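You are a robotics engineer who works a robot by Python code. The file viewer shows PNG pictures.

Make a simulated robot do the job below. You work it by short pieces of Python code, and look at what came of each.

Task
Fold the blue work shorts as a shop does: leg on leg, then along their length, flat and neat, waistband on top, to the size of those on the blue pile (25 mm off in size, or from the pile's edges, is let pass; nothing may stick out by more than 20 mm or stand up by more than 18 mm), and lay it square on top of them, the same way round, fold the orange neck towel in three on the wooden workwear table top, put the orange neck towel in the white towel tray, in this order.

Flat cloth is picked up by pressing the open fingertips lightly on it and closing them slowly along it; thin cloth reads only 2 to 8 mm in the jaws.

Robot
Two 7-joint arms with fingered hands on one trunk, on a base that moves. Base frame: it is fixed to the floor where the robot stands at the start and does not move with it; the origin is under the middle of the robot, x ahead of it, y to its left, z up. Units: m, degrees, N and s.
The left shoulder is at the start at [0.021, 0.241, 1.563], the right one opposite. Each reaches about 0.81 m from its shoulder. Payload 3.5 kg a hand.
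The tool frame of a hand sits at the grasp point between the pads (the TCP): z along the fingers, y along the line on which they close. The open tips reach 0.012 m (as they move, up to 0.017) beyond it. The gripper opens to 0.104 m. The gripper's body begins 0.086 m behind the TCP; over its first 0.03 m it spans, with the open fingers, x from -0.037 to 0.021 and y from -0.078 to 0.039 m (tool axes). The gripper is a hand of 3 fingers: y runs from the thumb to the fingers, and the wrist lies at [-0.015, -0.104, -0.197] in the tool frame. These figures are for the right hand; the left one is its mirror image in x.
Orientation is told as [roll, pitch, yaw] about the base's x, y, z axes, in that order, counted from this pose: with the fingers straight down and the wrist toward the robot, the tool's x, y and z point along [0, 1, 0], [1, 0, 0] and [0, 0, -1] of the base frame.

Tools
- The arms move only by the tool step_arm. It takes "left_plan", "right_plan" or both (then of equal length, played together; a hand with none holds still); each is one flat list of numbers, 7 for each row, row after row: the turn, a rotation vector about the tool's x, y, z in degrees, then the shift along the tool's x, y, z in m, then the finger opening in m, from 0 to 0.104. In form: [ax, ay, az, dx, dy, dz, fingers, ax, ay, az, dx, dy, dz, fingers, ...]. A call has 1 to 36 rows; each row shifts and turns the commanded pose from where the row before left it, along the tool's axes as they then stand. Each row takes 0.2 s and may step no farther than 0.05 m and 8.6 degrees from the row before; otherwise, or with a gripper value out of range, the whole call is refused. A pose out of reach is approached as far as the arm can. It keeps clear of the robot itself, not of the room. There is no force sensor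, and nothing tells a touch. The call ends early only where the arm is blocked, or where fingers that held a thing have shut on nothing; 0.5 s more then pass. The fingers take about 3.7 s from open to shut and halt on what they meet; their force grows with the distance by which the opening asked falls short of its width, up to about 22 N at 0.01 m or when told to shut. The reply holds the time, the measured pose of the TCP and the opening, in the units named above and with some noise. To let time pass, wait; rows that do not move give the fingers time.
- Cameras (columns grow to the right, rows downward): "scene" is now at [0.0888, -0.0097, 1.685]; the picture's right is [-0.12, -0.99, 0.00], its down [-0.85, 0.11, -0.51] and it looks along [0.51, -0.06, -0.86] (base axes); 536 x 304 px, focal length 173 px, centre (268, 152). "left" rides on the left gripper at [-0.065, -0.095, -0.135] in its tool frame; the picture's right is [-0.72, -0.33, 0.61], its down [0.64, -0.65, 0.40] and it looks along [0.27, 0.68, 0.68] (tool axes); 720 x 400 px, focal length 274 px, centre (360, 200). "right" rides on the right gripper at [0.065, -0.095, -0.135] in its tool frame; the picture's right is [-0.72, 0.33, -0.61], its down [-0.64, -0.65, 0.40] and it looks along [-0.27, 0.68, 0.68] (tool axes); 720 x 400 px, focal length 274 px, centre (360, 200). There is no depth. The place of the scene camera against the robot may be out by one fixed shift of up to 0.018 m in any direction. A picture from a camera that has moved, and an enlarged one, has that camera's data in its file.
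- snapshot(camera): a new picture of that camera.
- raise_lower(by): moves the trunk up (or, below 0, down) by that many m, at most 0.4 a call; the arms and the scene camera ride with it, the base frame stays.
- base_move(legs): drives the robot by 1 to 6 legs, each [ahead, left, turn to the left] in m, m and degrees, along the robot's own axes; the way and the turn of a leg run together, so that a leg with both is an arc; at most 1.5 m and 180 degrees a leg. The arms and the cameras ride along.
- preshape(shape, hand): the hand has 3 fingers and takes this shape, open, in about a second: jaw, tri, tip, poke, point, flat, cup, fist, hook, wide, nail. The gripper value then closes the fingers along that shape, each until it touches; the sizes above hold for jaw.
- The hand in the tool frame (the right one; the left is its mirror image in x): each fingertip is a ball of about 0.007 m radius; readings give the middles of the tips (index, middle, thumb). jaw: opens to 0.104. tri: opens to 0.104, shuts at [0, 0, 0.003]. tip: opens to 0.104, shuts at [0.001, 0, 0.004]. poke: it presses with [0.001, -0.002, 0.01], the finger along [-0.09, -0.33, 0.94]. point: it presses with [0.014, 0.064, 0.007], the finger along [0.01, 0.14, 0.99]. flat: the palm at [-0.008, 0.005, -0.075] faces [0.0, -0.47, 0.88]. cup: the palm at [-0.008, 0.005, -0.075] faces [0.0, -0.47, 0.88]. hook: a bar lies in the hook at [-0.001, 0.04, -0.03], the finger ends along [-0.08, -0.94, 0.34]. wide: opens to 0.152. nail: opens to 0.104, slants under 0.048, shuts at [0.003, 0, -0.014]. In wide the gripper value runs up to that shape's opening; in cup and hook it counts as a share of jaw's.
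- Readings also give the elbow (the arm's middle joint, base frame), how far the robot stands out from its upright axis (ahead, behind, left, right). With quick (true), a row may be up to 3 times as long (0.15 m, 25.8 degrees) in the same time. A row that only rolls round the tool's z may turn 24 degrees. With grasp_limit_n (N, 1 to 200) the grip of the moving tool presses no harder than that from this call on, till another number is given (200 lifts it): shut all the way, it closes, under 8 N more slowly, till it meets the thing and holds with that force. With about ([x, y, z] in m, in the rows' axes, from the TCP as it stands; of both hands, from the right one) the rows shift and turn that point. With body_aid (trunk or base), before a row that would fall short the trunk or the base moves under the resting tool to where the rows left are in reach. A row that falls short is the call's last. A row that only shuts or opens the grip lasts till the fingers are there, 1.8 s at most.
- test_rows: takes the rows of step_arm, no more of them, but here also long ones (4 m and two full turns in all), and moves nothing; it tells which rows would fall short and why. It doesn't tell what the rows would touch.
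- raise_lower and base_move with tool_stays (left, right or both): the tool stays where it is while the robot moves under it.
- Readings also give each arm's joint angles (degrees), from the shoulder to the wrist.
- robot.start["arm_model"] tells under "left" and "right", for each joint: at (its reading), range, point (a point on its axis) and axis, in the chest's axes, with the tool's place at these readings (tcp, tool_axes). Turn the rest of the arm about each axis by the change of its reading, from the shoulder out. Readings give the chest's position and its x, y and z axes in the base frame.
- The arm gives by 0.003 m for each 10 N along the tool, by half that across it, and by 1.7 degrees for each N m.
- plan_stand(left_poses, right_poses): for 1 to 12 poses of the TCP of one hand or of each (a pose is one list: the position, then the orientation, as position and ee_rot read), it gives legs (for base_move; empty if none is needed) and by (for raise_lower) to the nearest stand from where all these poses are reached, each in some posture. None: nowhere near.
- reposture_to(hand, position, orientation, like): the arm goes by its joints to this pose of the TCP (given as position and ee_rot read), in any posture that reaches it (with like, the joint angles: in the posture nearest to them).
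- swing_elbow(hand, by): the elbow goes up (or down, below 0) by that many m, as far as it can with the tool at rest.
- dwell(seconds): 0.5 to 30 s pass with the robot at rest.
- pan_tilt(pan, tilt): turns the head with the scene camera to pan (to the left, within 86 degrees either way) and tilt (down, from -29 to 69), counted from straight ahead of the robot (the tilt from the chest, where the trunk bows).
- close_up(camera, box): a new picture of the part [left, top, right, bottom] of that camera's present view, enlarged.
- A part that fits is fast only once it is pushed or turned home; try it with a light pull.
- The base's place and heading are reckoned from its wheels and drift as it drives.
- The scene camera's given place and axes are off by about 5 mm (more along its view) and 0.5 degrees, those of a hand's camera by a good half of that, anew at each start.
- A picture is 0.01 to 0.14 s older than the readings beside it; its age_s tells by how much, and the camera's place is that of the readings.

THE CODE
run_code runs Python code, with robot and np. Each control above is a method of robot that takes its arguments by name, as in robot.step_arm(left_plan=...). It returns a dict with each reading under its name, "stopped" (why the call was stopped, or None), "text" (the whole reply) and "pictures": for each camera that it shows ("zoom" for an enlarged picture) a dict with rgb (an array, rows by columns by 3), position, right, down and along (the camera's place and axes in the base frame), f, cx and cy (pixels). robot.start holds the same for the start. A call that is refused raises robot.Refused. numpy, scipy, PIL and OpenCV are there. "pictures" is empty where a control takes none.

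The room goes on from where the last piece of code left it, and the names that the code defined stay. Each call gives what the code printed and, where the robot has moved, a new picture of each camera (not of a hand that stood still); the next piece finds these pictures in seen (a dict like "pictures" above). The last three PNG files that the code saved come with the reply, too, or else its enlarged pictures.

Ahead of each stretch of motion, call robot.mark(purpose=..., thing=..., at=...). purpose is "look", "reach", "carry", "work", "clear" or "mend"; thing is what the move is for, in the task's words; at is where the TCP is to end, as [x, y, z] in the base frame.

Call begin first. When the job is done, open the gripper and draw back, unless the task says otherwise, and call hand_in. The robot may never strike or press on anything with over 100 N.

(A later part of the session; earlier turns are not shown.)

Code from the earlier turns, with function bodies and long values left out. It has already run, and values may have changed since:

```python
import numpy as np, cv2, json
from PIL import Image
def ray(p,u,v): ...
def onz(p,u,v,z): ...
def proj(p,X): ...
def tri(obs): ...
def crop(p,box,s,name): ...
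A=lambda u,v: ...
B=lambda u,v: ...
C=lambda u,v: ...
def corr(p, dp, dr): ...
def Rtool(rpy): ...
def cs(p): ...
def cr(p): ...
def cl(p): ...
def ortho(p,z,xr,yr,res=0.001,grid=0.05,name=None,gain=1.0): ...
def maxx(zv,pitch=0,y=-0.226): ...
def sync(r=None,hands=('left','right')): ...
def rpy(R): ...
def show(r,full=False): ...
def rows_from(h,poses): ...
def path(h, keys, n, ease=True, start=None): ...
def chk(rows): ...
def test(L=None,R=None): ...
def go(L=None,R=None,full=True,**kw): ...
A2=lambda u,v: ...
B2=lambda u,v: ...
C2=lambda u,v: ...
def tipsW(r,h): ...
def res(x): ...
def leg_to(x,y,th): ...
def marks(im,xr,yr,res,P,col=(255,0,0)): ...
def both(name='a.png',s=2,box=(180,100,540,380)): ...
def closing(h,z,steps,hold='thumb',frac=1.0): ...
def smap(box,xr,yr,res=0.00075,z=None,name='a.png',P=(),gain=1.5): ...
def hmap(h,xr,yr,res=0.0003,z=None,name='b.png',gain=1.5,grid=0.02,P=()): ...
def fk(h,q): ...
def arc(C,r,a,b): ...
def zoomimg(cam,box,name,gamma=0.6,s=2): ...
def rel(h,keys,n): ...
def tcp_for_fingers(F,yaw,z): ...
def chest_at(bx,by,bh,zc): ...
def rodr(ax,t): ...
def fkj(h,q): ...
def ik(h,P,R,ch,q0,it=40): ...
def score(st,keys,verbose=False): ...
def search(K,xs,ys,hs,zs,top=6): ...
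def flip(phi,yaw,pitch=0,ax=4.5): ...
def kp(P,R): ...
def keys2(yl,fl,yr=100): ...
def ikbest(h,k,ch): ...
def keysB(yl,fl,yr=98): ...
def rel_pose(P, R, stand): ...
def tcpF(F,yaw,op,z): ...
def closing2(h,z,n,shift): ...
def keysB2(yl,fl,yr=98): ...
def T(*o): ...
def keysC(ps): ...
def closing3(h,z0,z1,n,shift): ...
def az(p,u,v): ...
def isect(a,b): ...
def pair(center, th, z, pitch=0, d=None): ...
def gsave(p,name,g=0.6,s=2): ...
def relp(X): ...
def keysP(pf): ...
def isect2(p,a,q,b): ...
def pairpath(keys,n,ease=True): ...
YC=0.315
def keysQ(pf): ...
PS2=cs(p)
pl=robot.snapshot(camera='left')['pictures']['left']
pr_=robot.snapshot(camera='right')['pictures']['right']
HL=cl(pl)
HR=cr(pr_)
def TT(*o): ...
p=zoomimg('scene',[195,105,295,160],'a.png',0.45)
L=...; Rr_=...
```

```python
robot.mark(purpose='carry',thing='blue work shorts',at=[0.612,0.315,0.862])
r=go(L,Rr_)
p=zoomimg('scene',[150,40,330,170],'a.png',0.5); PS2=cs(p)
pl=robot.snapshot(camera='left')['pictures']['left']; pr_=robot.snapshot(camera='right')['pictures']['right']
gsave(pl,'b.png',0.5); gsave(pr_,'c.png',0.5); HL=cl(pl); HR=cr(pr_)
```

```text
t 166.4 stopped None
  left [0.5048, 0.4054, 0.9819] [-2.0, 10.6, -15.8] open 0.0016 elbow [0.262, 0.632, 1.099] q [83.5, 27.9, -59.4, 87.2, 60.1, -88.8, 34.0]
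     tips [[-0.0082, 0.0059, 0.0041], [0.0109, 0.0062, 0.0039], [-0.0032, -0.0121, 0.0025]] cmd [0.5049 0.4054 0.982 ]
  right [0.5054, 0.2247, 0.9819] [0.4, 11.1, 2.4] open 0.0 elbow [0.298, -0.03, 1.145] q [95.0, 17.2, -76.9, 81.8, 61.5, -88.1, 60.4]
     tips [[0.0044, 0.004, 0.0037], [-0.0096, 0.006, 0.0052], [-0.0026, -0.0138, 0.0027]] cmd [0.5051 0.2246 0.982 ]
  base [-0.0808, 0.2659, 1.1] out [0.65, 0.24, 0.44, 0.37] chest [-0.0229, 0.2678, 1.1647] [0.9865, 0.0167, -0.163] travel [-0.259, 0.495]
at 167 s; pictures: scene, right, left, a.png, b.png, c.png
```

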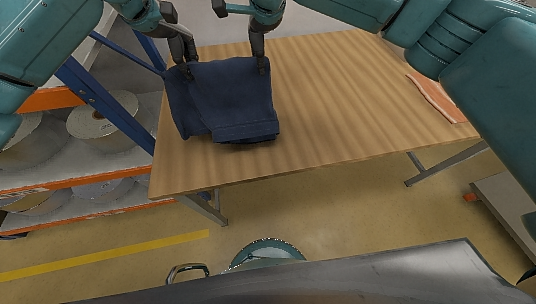

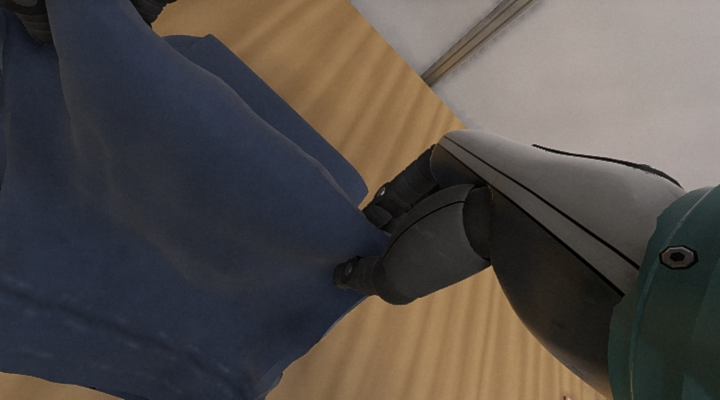

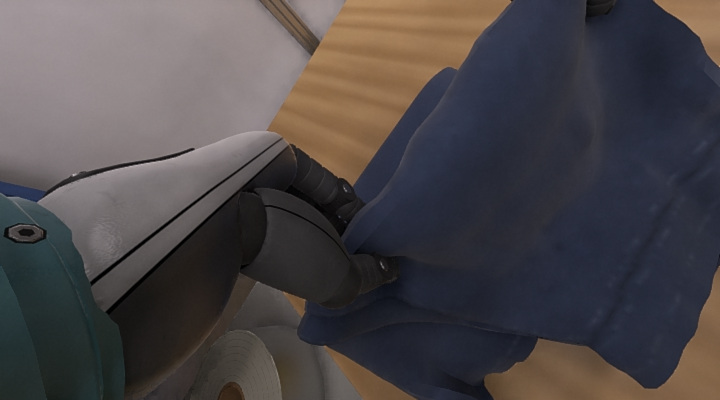

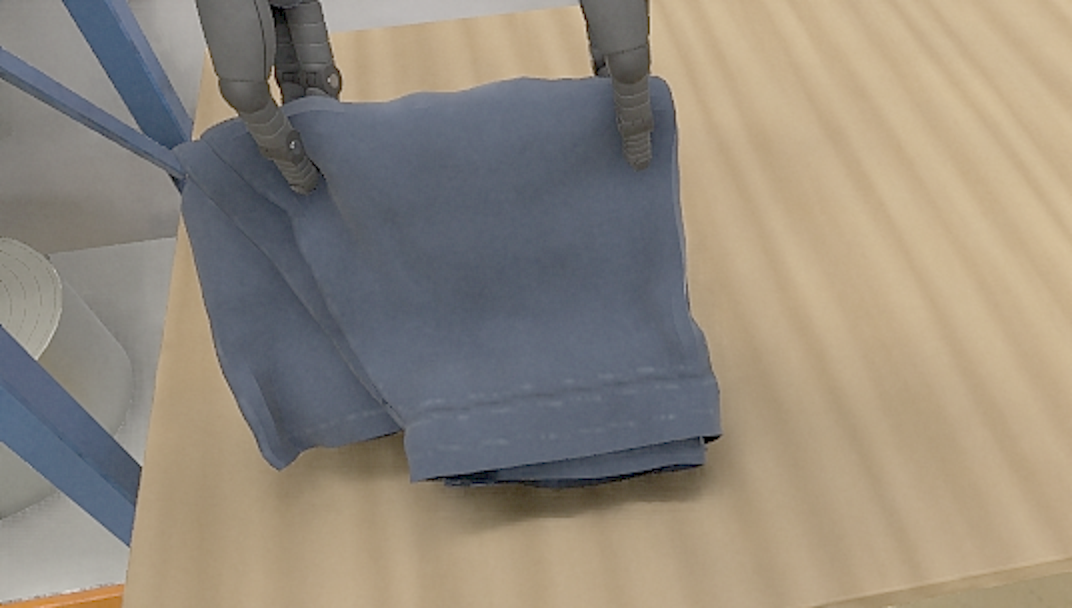

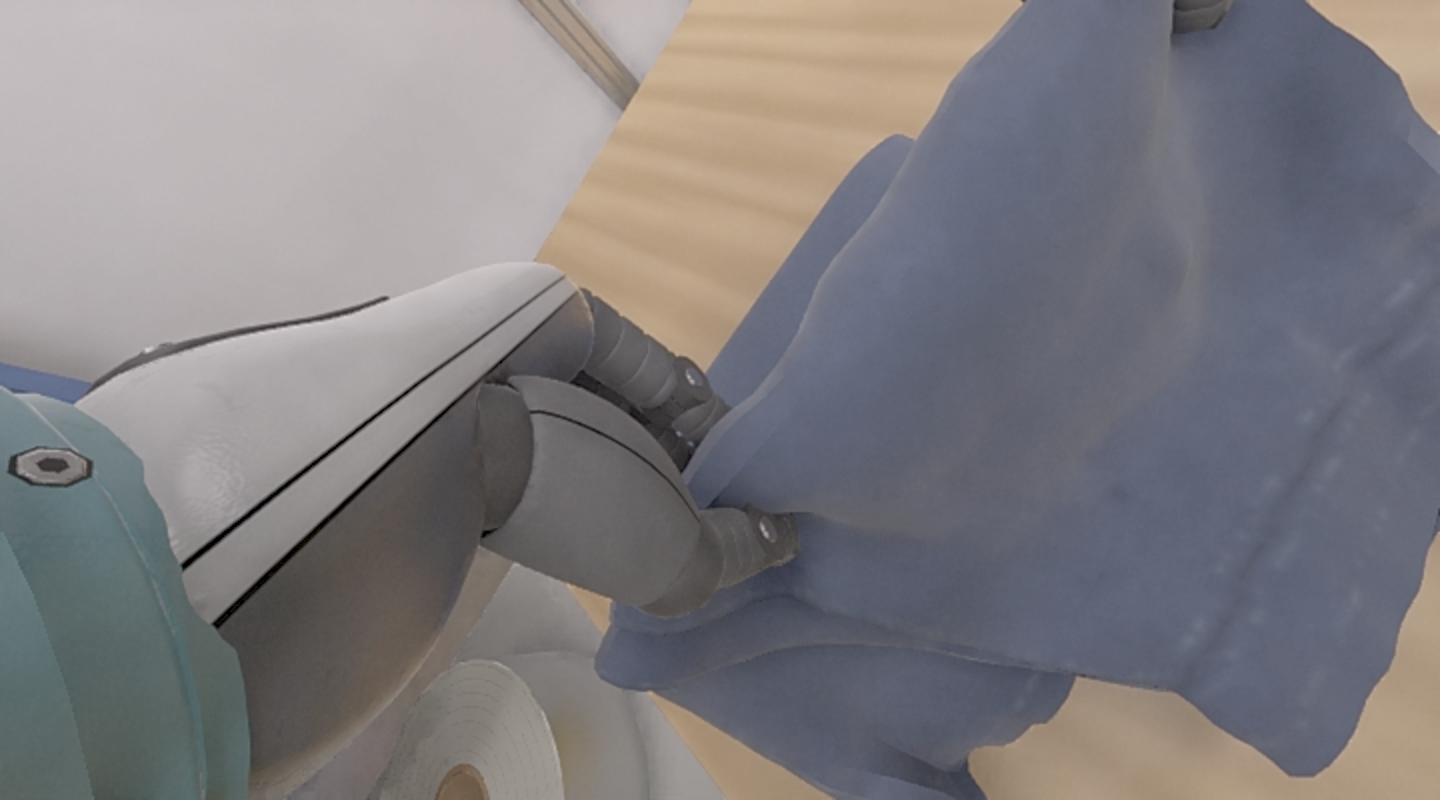

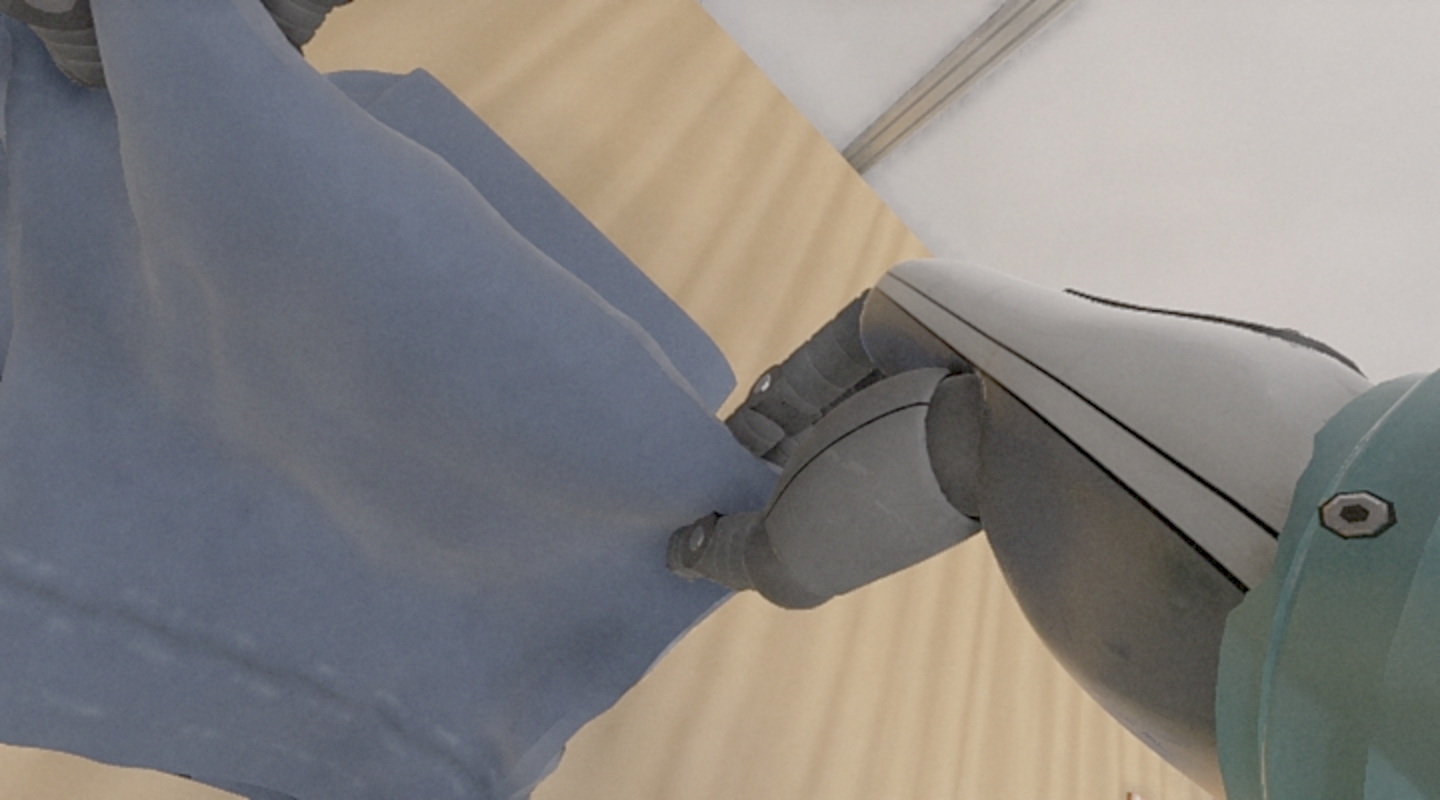

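```python
print('waistL',TT((PS2,411,482),(HL,1305,775)))
print('waistR',[onz(PS2,720/2,433/2,z).round(3).tolist() for z in (0.855,0.865,0.875)])
print('2nd layer',[onz(PS2,560/2,482/2,z).round(3).tolist() for z in (0.835,0.845)],[onz(PS2,703/2,463/2,z).round(3).tolist() for z in (0.835,0.845)])
print('hem',[onz(PS2,280/2,468/2,z).round(3).tolist() for z in (0.82,0.835,0.85)])
print('far right pile corner',onz(HL,895/2,135/2,0.838),onz(HR,736/2,385/2,0.838),' far left',onz(HR,420/2,70/2,0.84), 'far edge',onz(HL,712/2,365/2,0.838),onz(HR,690/2,315/2,0.838))
p=zoomimg('scene',[195,105,295,160],'a.png',0.45)
```

```text
waistL ([0.3546, 0.3693, 0.8753], [[0.5, -0.1], [-0.3, 1.0]])
waistR [[0.383, 0.184, 0.855], [0.376, 0.185, 0.865], [0.369, 0.187, 0.875]]
2nd layer [[0.371, 0.288, 0.835], [0.365, 0.287, 0.845]] [[0.375, 0.195, 0.835], [0.369, 0.196, 0.845]]
hem [[0.415, 0.474, 0.82], [0.403, 0.467, 0.835], [0.392, 0.459, 0.85]]
far right pile corner [0.65698925 0.19589035 0.838     ] [0.65536782 0.19329936 0.838     ]  far left [0.66080464 0.4587515  0.84      ] far edge [0.66637392 0.38777207 0.838     ] [0.67149264 0.24843327 0.838     ]
at 167 s; pictures: a.png
```

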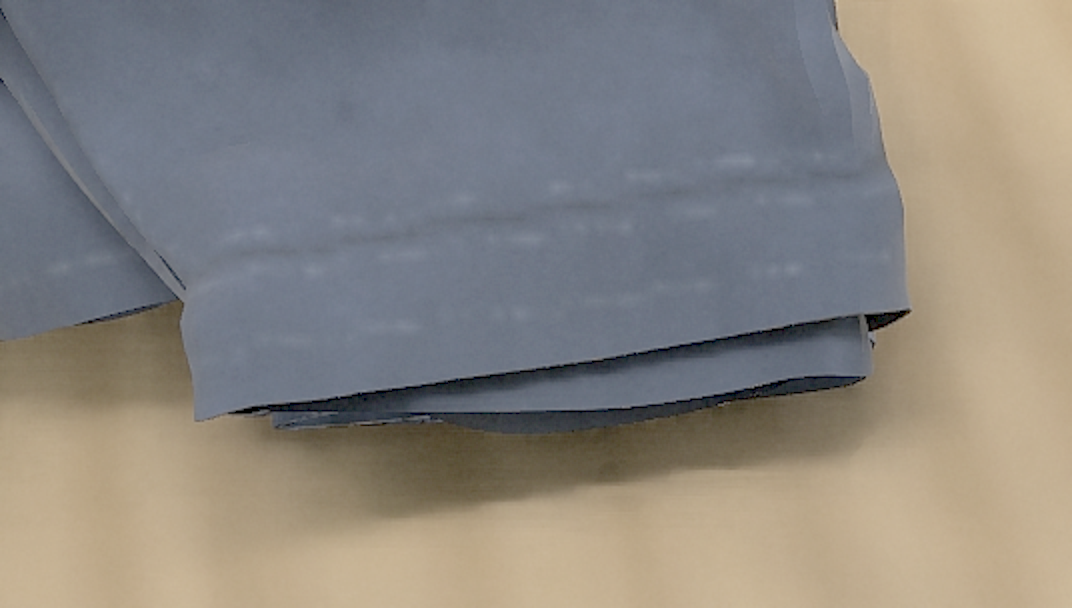

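```python
L,Rr_=pairpath([((0.553,YC),0.5,0.935,12,0.08)],7)
r=go(L,Rr_)
p=zoomimg('scene',[150,40,330,170],'a.png',0.5); PS2=cs(p)
pl=robot.snapshot(camera='left')['pictures']['left']; pr_=robot.snapshot(camera='right')['pictures']['right']
gsave(pl,'b.png',0.5); gsave(pr_,'c.png',0.5); HL=cl(pl); HR=cr(pr_)
```

```text
t 168.9 stopped None
  left [0.5528, 0.4046, 0.9345] [-3.2, 14.8, -15.9] open 0.0014 elbow [0.277, 0.588, 1.095] q [83.6, 19.0, -60.8, 64.1, 60.0, -82.2, 22.4]
     tips [[-0.0082, 0.0059, 0.0041], [0.0109, 0.0062, 0.0039], [-0.0032, -0.0121, 0.0025]] cmd [0.5529 0.4054 0.935 ]
  right [0.5532, 0.2245, 0.9347] [0.6, 15.0, 2.4] open 0.0 elbow [0.302, 0.013, 1.129] q [92.1, 9.0, -77.3, 58.8, 62.0, -80.6, 47.6]
     tips [[0.0044, 0.004, 0.0037], [-0.0096, 0.006, 0.0052], [-0.0031, -0.0136, 0.0044]] cmd [0.5531 0.2246 0.935 ]
  base [-0.0808, 0.2659, 1.1] out [0.7, 0.24, 0.39, 0.33] chest [-0.0229, 0.2677, 1.1647] [0.9865, 0.0167, -0.163] travel [-0.259, 0.495]
at 170 s; pictures: scene, right, left, a.png, b.png, c.png
```

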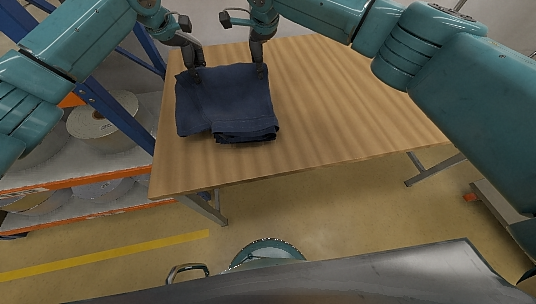

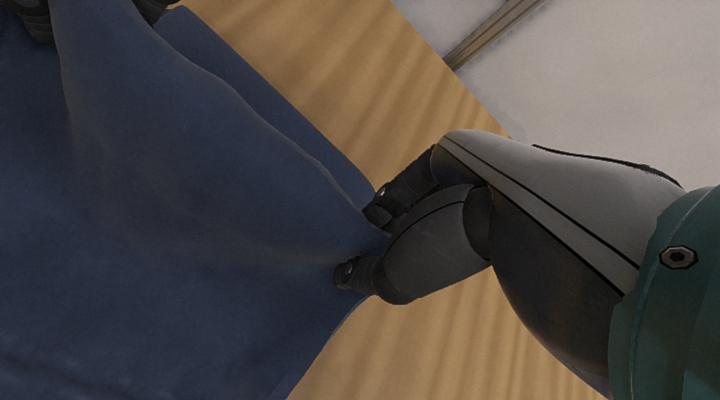

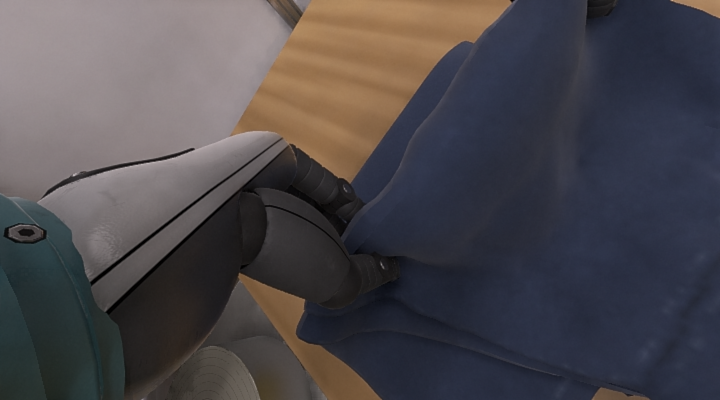

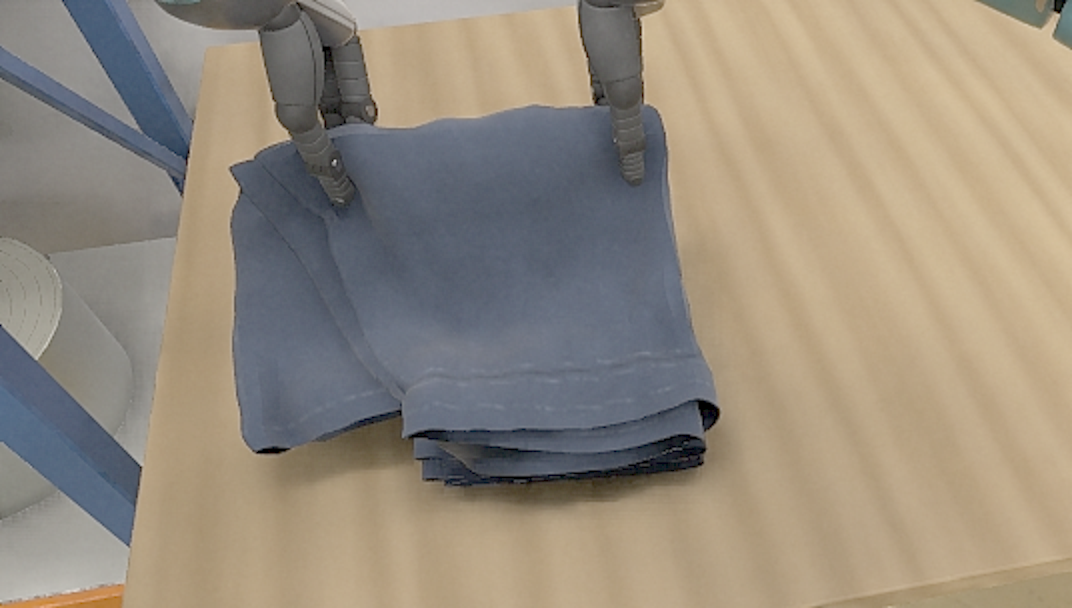

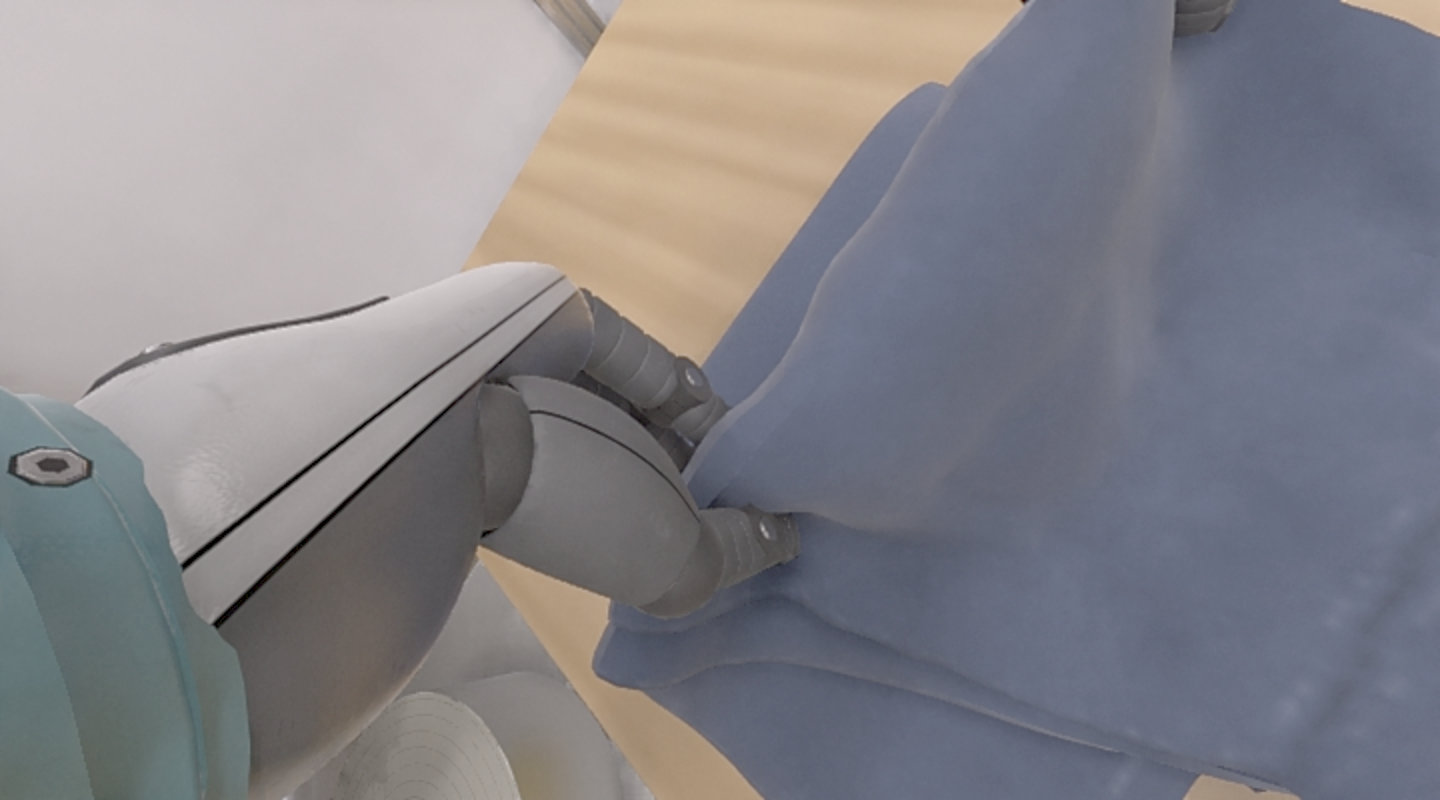

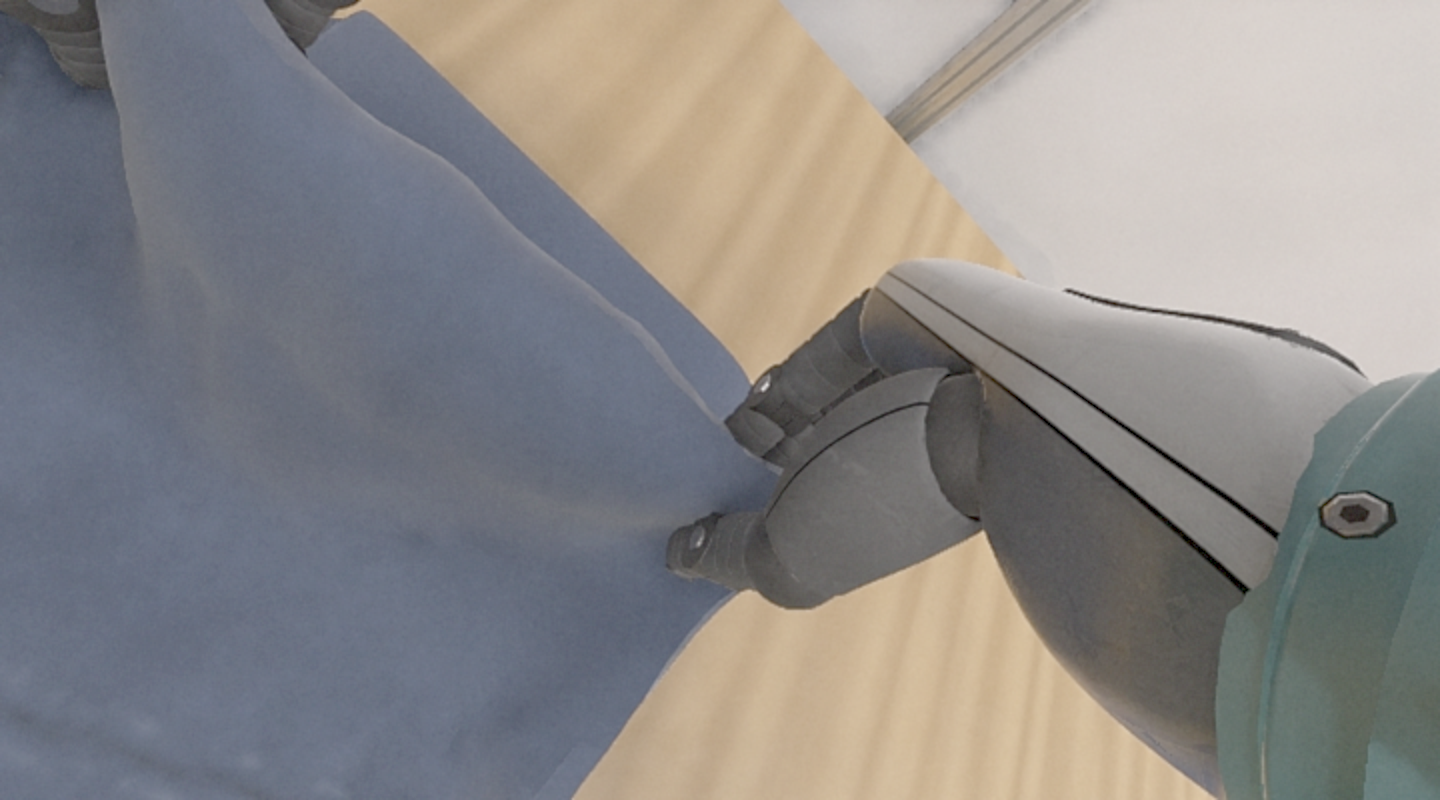

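```python
lg=leg_to(0.075,0.16,10); print(lg)
r=robot.base_move(legs=[lg],tool_stays='both'); show(r,True); sync(r)
p=robot.snapshot(camera='scene')['pictures']['scene']; gsave(p,'a.png',0.6); SN=cs(p)
pl=robot.snapshot(camera='left')['pictures']['left']; pr_=robot.snapshot(camera='right')['pictures']['right']
gsave(pl,'b.png',0.5); gsave(pr_,'c.png',0.5); HL=cl(pl); HR=cr(pr_)
```

```text
[0.14497329335533155, -0.12059286062563285, 8.9]
t 174.0 stopped None
  left [0.5479, 0.4043, 0.9351] [-3.5, 14.7, -15.9] open 0.0014 elbow [0.304, 0.62, 1.071] q [74.4, 39.6, -58.7, 104.2, 65.5, -87.6, 31.3]
     tips [[-0.0082, 0.0059, 0.0041], [0.0109, 0.0062, 0.0039], [-0.0032, -0.0121, 0.0025]] cmd [0.5529 0.4054 0.935 ]
  right [0.5484, 0.2235, 0.9352] [0.4, 14.9, 2.9] open 0.0 elbow [0.487, -0.072, 1.107] q [87.6, 16.4, -78.3, 101.7, 58.2, -99.3, 86.6]
     tips [[0.0044, 0.004, 0.0037], [-0.0096, 0.006, 0.0052], [-0.0033, -0.0147, 0.0043]] cmd [0.5531 0.2246 0.935 ]
  base [0.0679, 0.1572, 10.1] out [0.58, 0.24, 0.49, 0.36] chest [0.1276, 0.1689, 1.1651] [0.9719, 0.1703, -0.1624] travel [-0.259, 0.495]
at 175 s; pictures: scene, right, left, a.png, b.png, c.png
```

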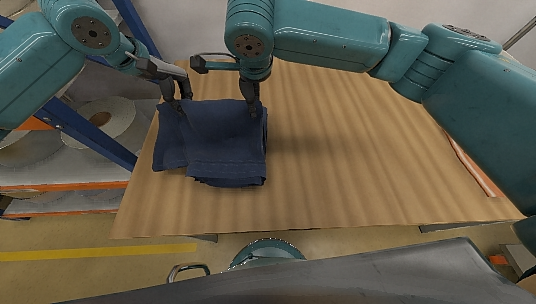

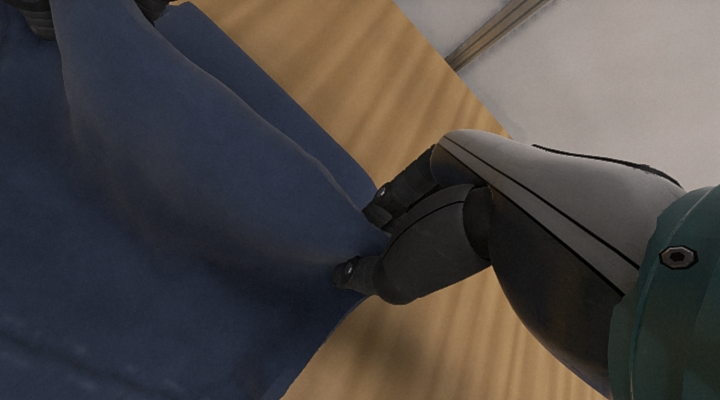

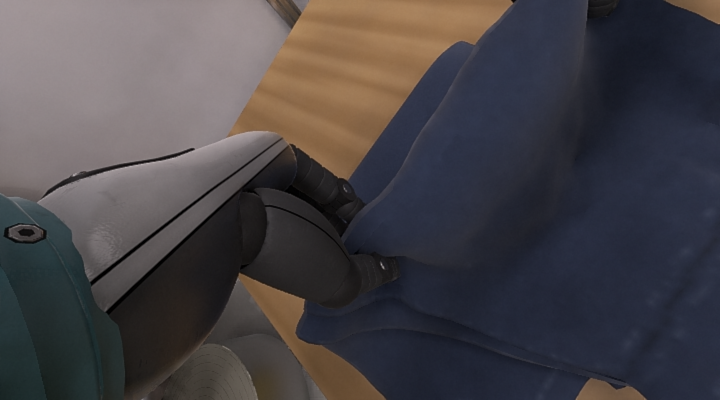

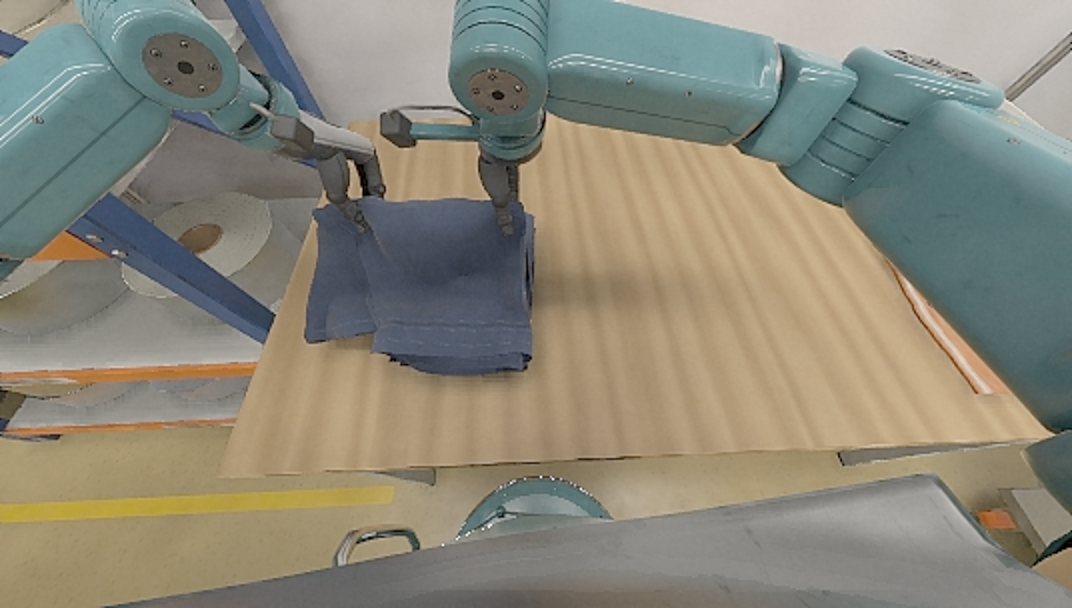

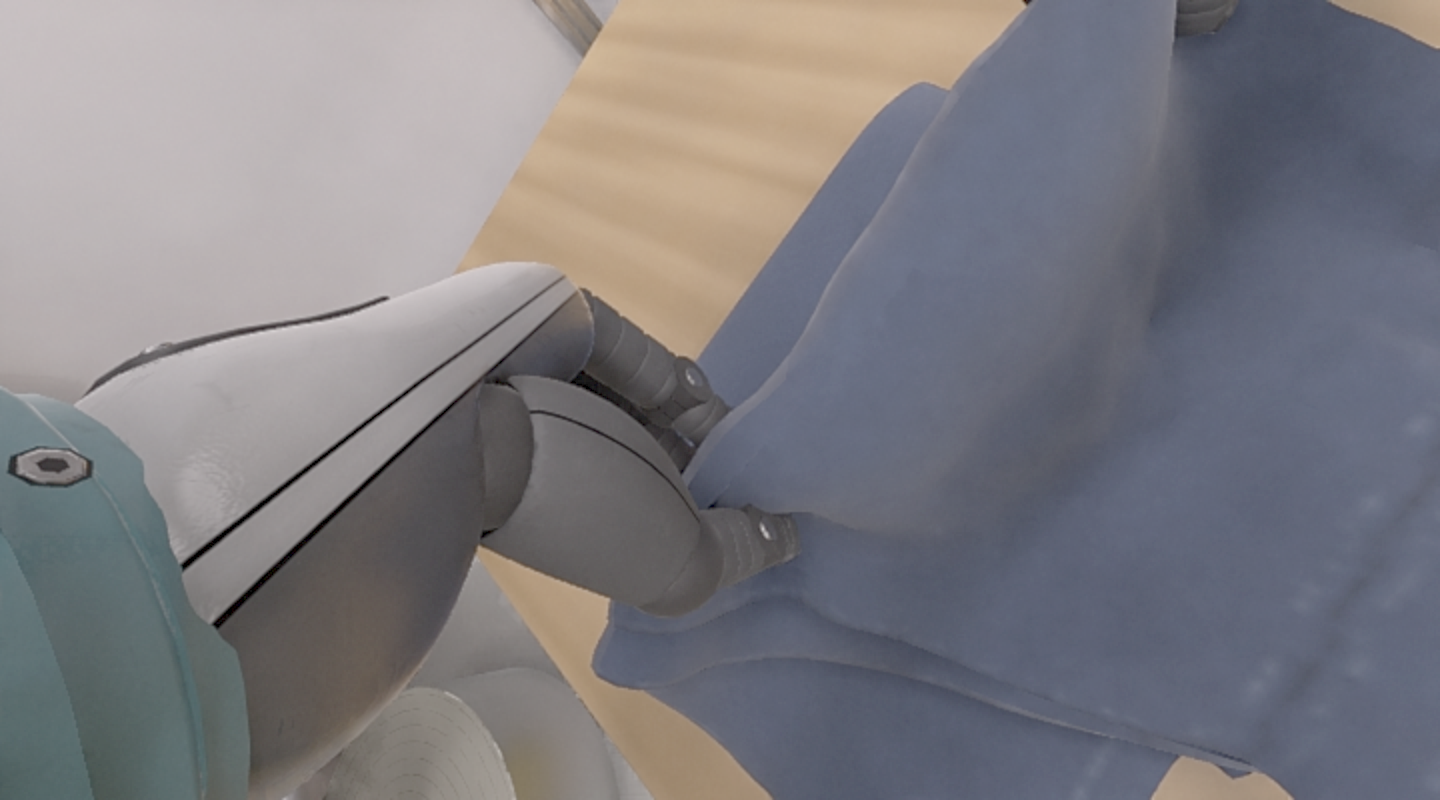

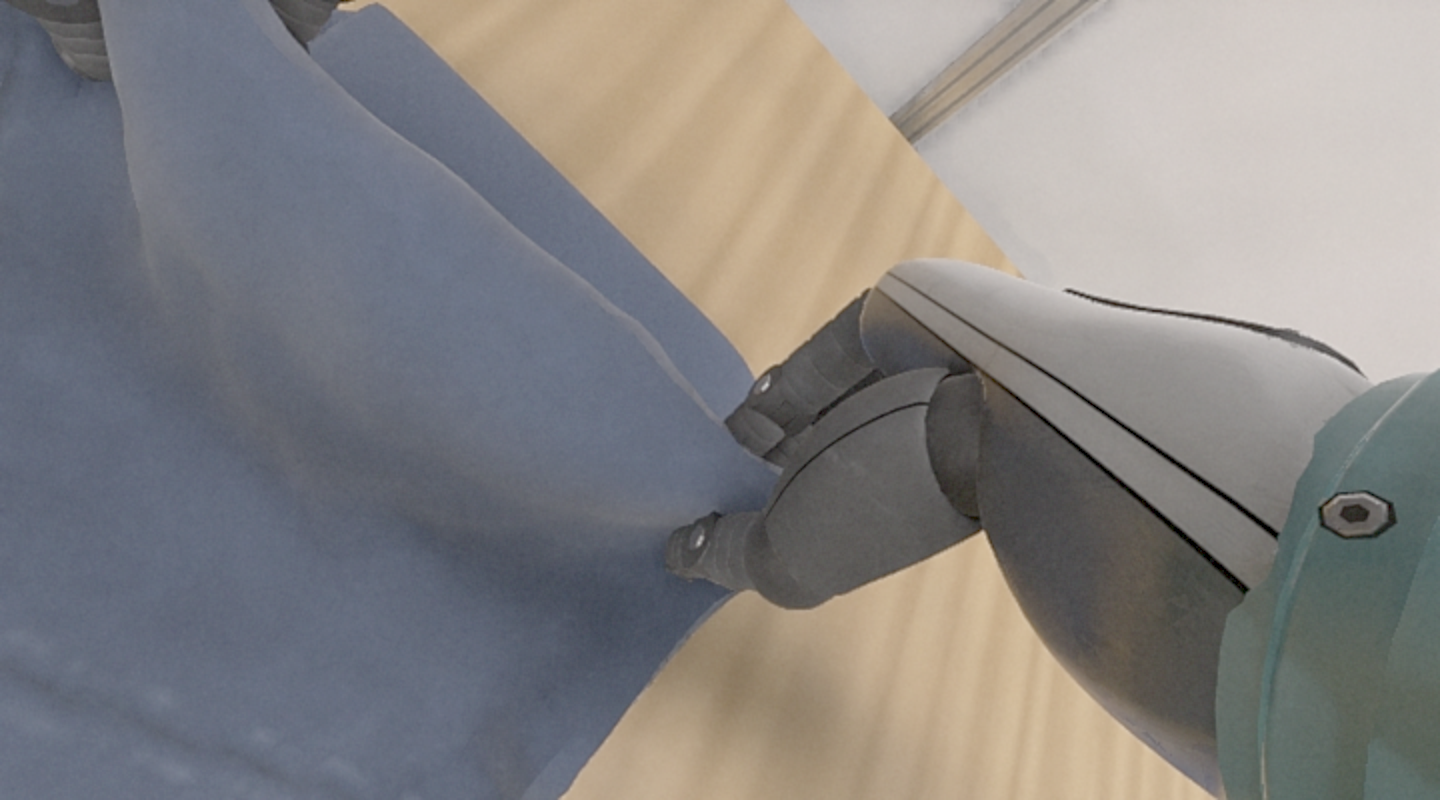

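```python
print('far right pile corner',onz(HL,922/2,84/2,0.838),' far left',onz(HR,380/2,4/2,0.84), 'far edge',onz(HL,700/2,358/2,0.838),onz(HR,690/2,305/2,0.838))
print('table corner',onz(SN,219/2,475/2,0.8025))
p=zoomimg('scene',[140,85,300,200],'a.png',0.5); PS3=cs(p)
p=zoomimg('scene',[215,140,285,195],'b.png',0.45)
im=ortho(PS3,0.855,(0.33,0.70),(0.12,0.56),0.0005,0.05,None,1.8); Image.fromarray(im).save('c.png')
```

```text
far right pile corner [0.65716337 0.19594275 0.838     ]  far left [0.6646977  0.45848774 0.84      ] far edge [0.66730633 0.38410638 0.838     ] [0.66921937 0.25884044 0.838     ]
table corner [0.25007819 0.55501381 0.8025    ]
at 175 s; pictures: a.png, b.png, c.png
```

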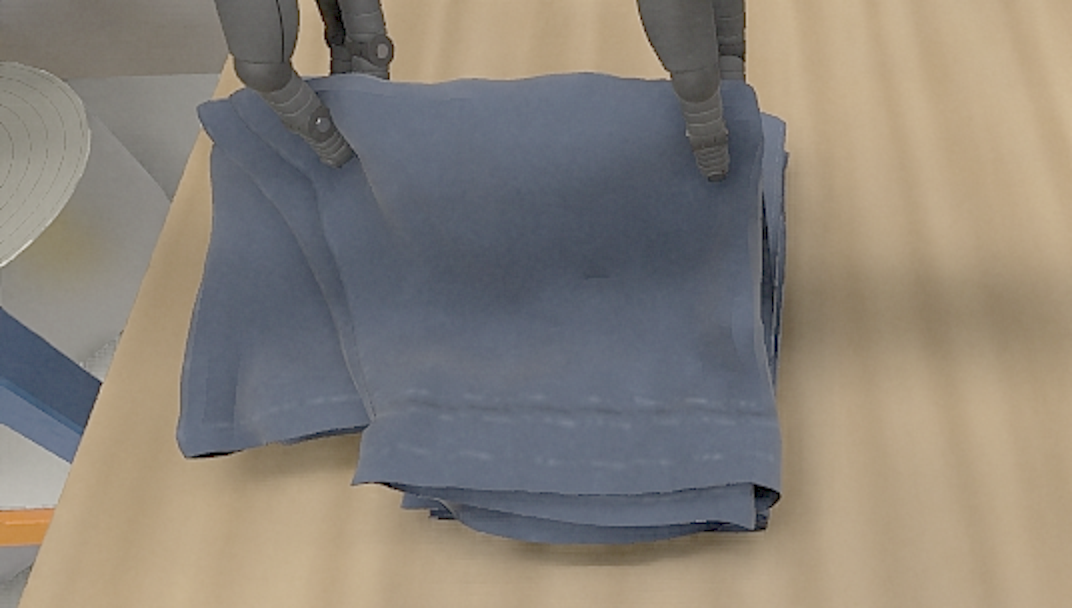

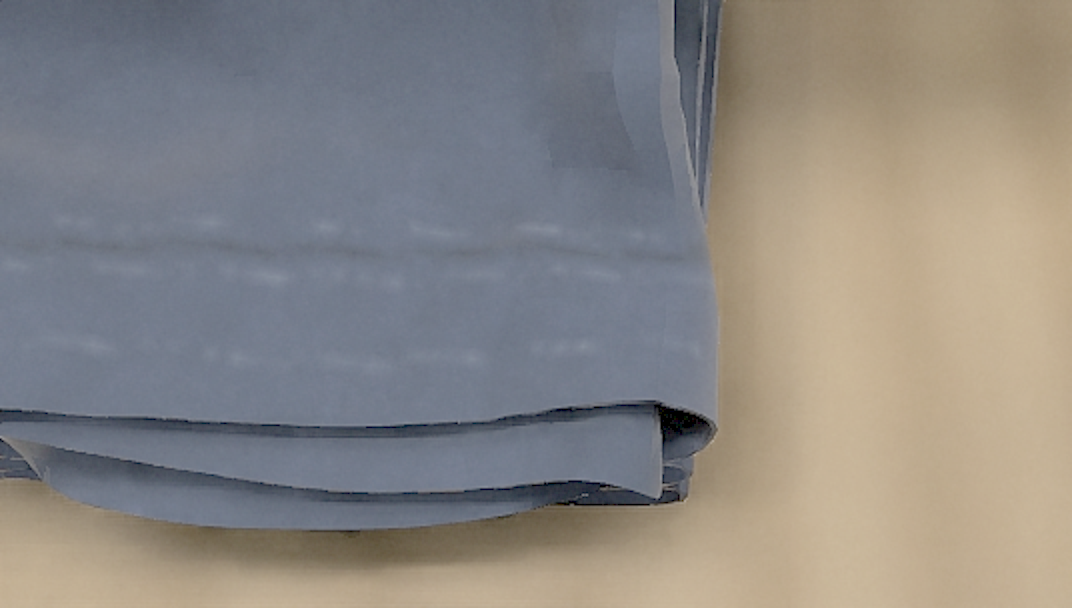

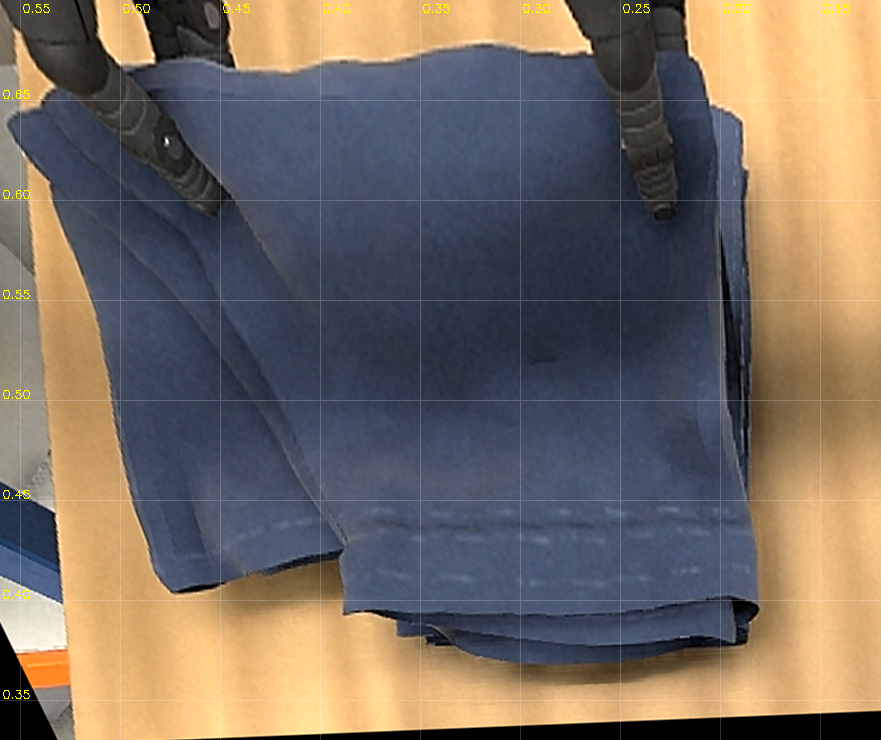

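```python
L,Rr_=pairpath([((0.595,YC),0.5,0.902,19,0.06),((0.62,YC),0.5,0.868,25,0.05)],11)
test(L,Rr_)
```

```text
L (11, np.float64(1.53), np.float64(0.0118))
R (11, np.float64(1.55), np.float64(0.0118))
every row is in reach
left fingertips at the last pose, as now bent (base frame): [[0.621, 0.396, 0.862], [0.626, 0.414, 0.86], [0.608, 0.406, 0.871]]
right fingertips at the last pose, as now bent (base frame): [[0.622, 0.23, 0.862], [0.624, 0.215, 0.86], [0.605, 0.221, 0.871]]
at 175 s; pictures: scene
```

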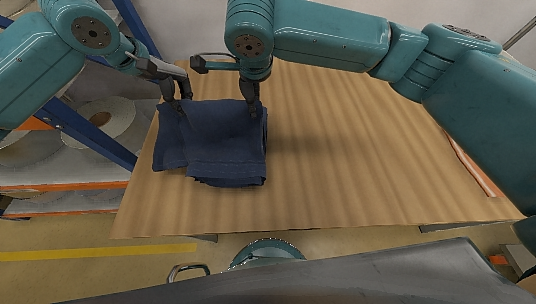

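```python
r=go(L,Rr_)
p=zoomimg('scene',[140,75,300,195],'a.png',0.5); PS3=cs(p)
pl=robot.snapshot(camera='left')['pictures']['left']; pr_=robot.snapshot(camera='right')['pictures']['right']
HL=cl(pl); HR=cr(pr_)
im=ortho(PS3,0.855,(0.33,0.72),(0.12,0.56),0.0005,0.05,None,1.8); Image.fromarray(im).save('b.png')
both('c.png')
```

```text
t 177.5 stopped None
  left [0.6198, 0.4053, 0.8677] [-7.3, 26.8, -17.3] open 0.0014 elbow [0.363, 0.539, 1.068] q [78.0, 20.8, -62.7, 62.0, 67.6, -85.6, 11.6]
     tips [[-0.0082, 0.0059, 0.0041], [0.0109, 0.0062, 0.0039], [-0.0032, -0.0121, 0.0025]] cmd [0.6199 0.4054 0.868 ]
  right [0.6202, 0.2248, 0.8682] [0.7, 28.4, 2.7] open 0.0 elbow [0.48, -0.033, 1.085] q [83.5, 9.0, -76.9, 66.3, 64.1, -88.5, 62.5]
     tips [[0.0044, 0.004, 0.0037], [-0.0096, 0.006, 0.0052], [-0.0022, -0.0148, 0.0042]] cmd [0.6201 0.2246 0.868 ]
  base [0.068, 0.1572, 10.1] out [0.67, 0.24, 0.4, 0.33] chest [0.1277, 0.169, 1.1651] [0.9719, 0.1703, -0.1624] travel [-0.259, 0.495]
at 178 s; pictures: scene, right, left, a.png, b.png, c.png
```

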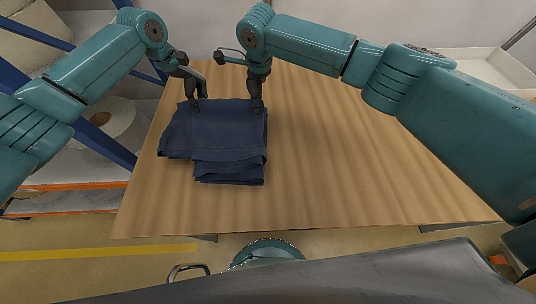

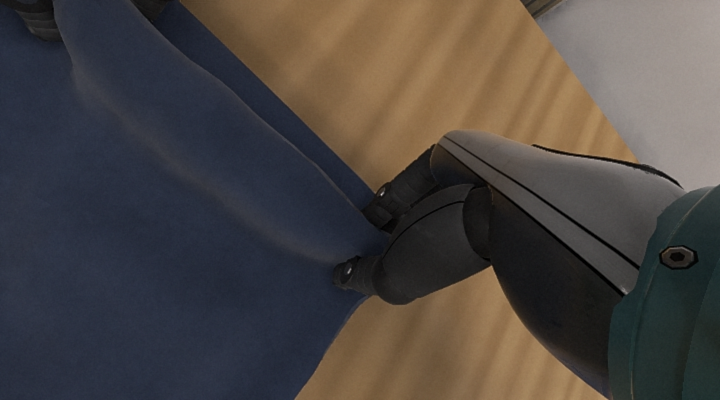

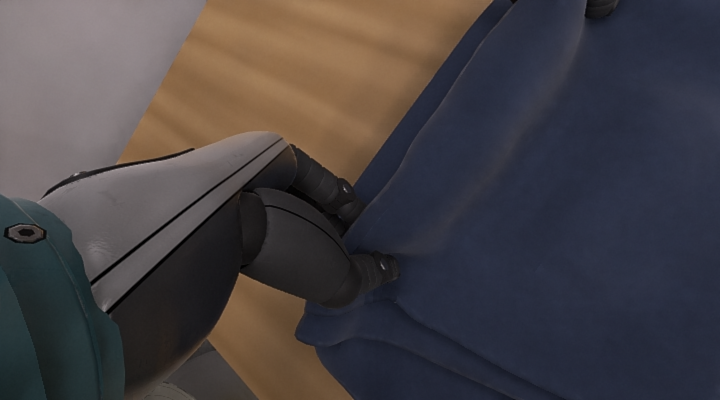

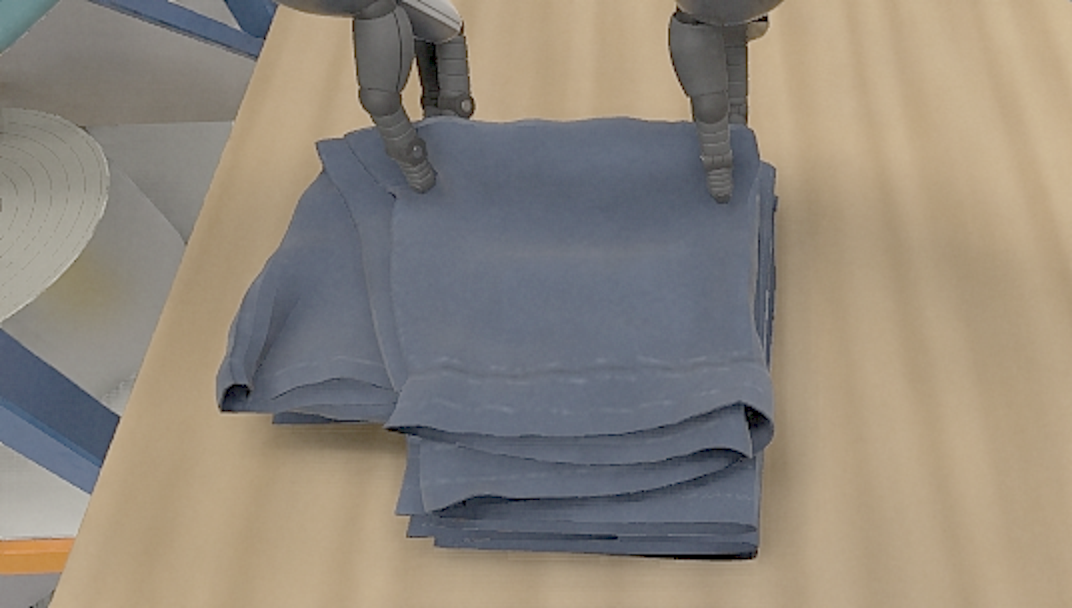

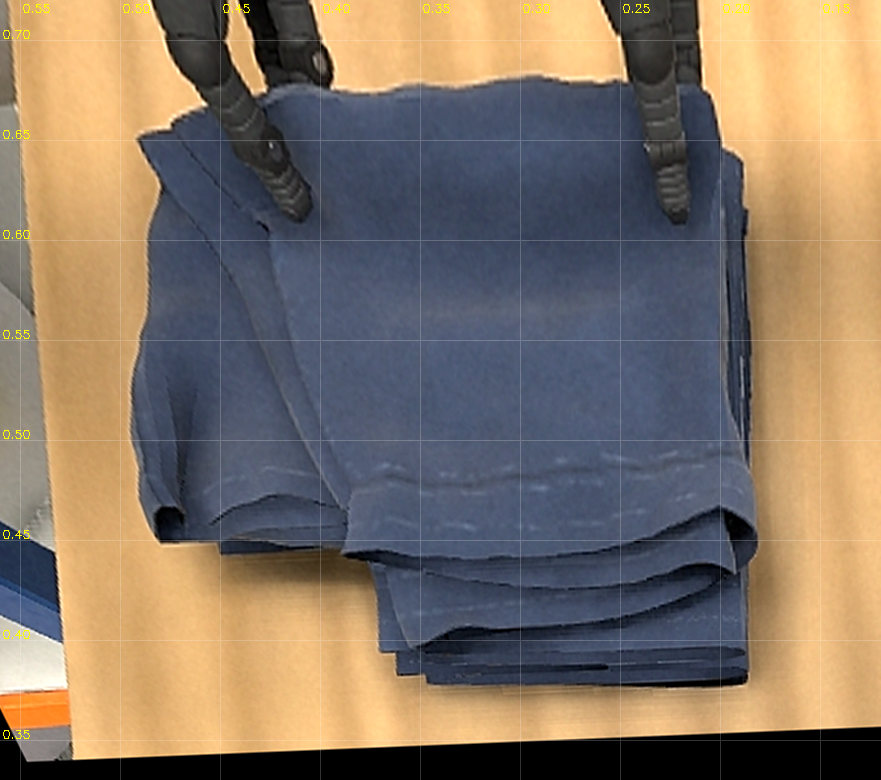

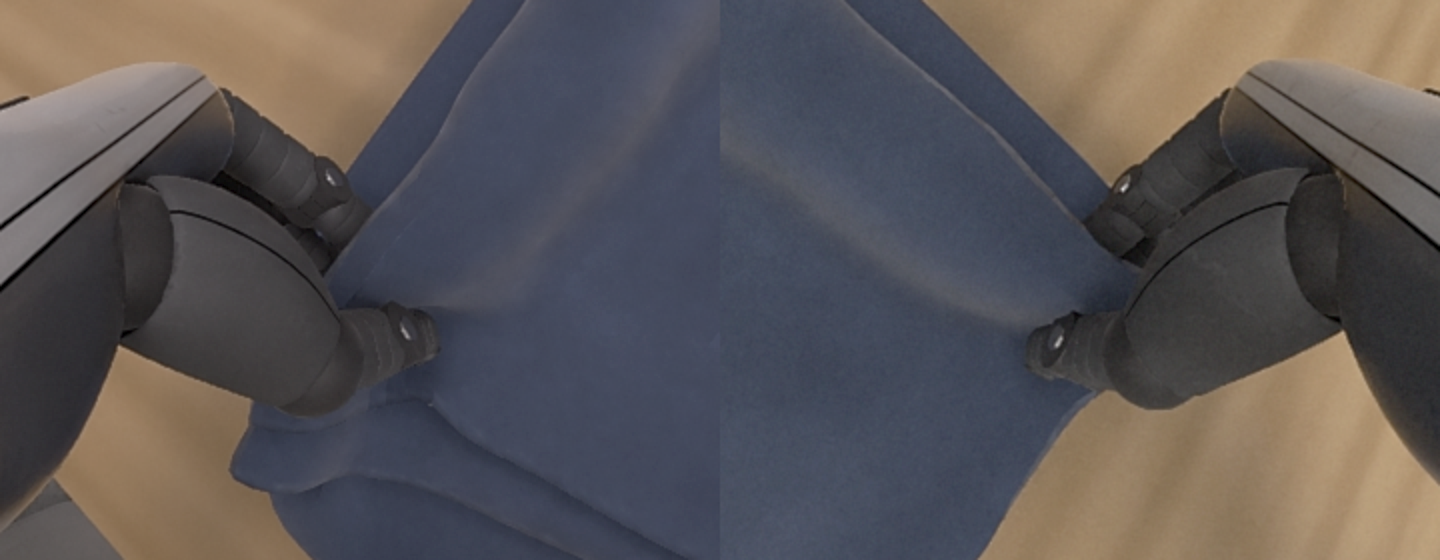

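```python
def pk(c,z,pitch,o,t,th=0.5):
    a,b=pair(c,th,z,pitch); return (a[0],a[1],o,t),(b[0],b[1],o,t)
ks=[pk((0.626,YC),0.864,25,0.0,2),pk((0.640,YC),0.871,25,0.04,6),pk((0.672,YC),0.877,22,0.055,5),pk((0.672,YC),0.93,12,0.06,4)]
L=path('left',[k[0] for k in ks],17,False); Rr_=path('right',[k[1] for k in ks],17,False)
test(L,Rr_)
```

```text
L (17, np.float64(2.5), np.float64(0.0183))
R (17, np.float64(2.5), np.float64(0.0183))
every row is in reach
left fingertips at the last pose, as now bent (base frame): [[0.674, 0.396, 0.925], [0.679, 0.414, 0.924], [0.659, 0.406, 0.93]]
right fingertips at the last pose, as now bent (base frame): [[0.675, 0.23, 0.925], [0.677, 0.215, 0.923], [0.657, 0.222, 0.93]]
at 178 s; pictures: scene
```

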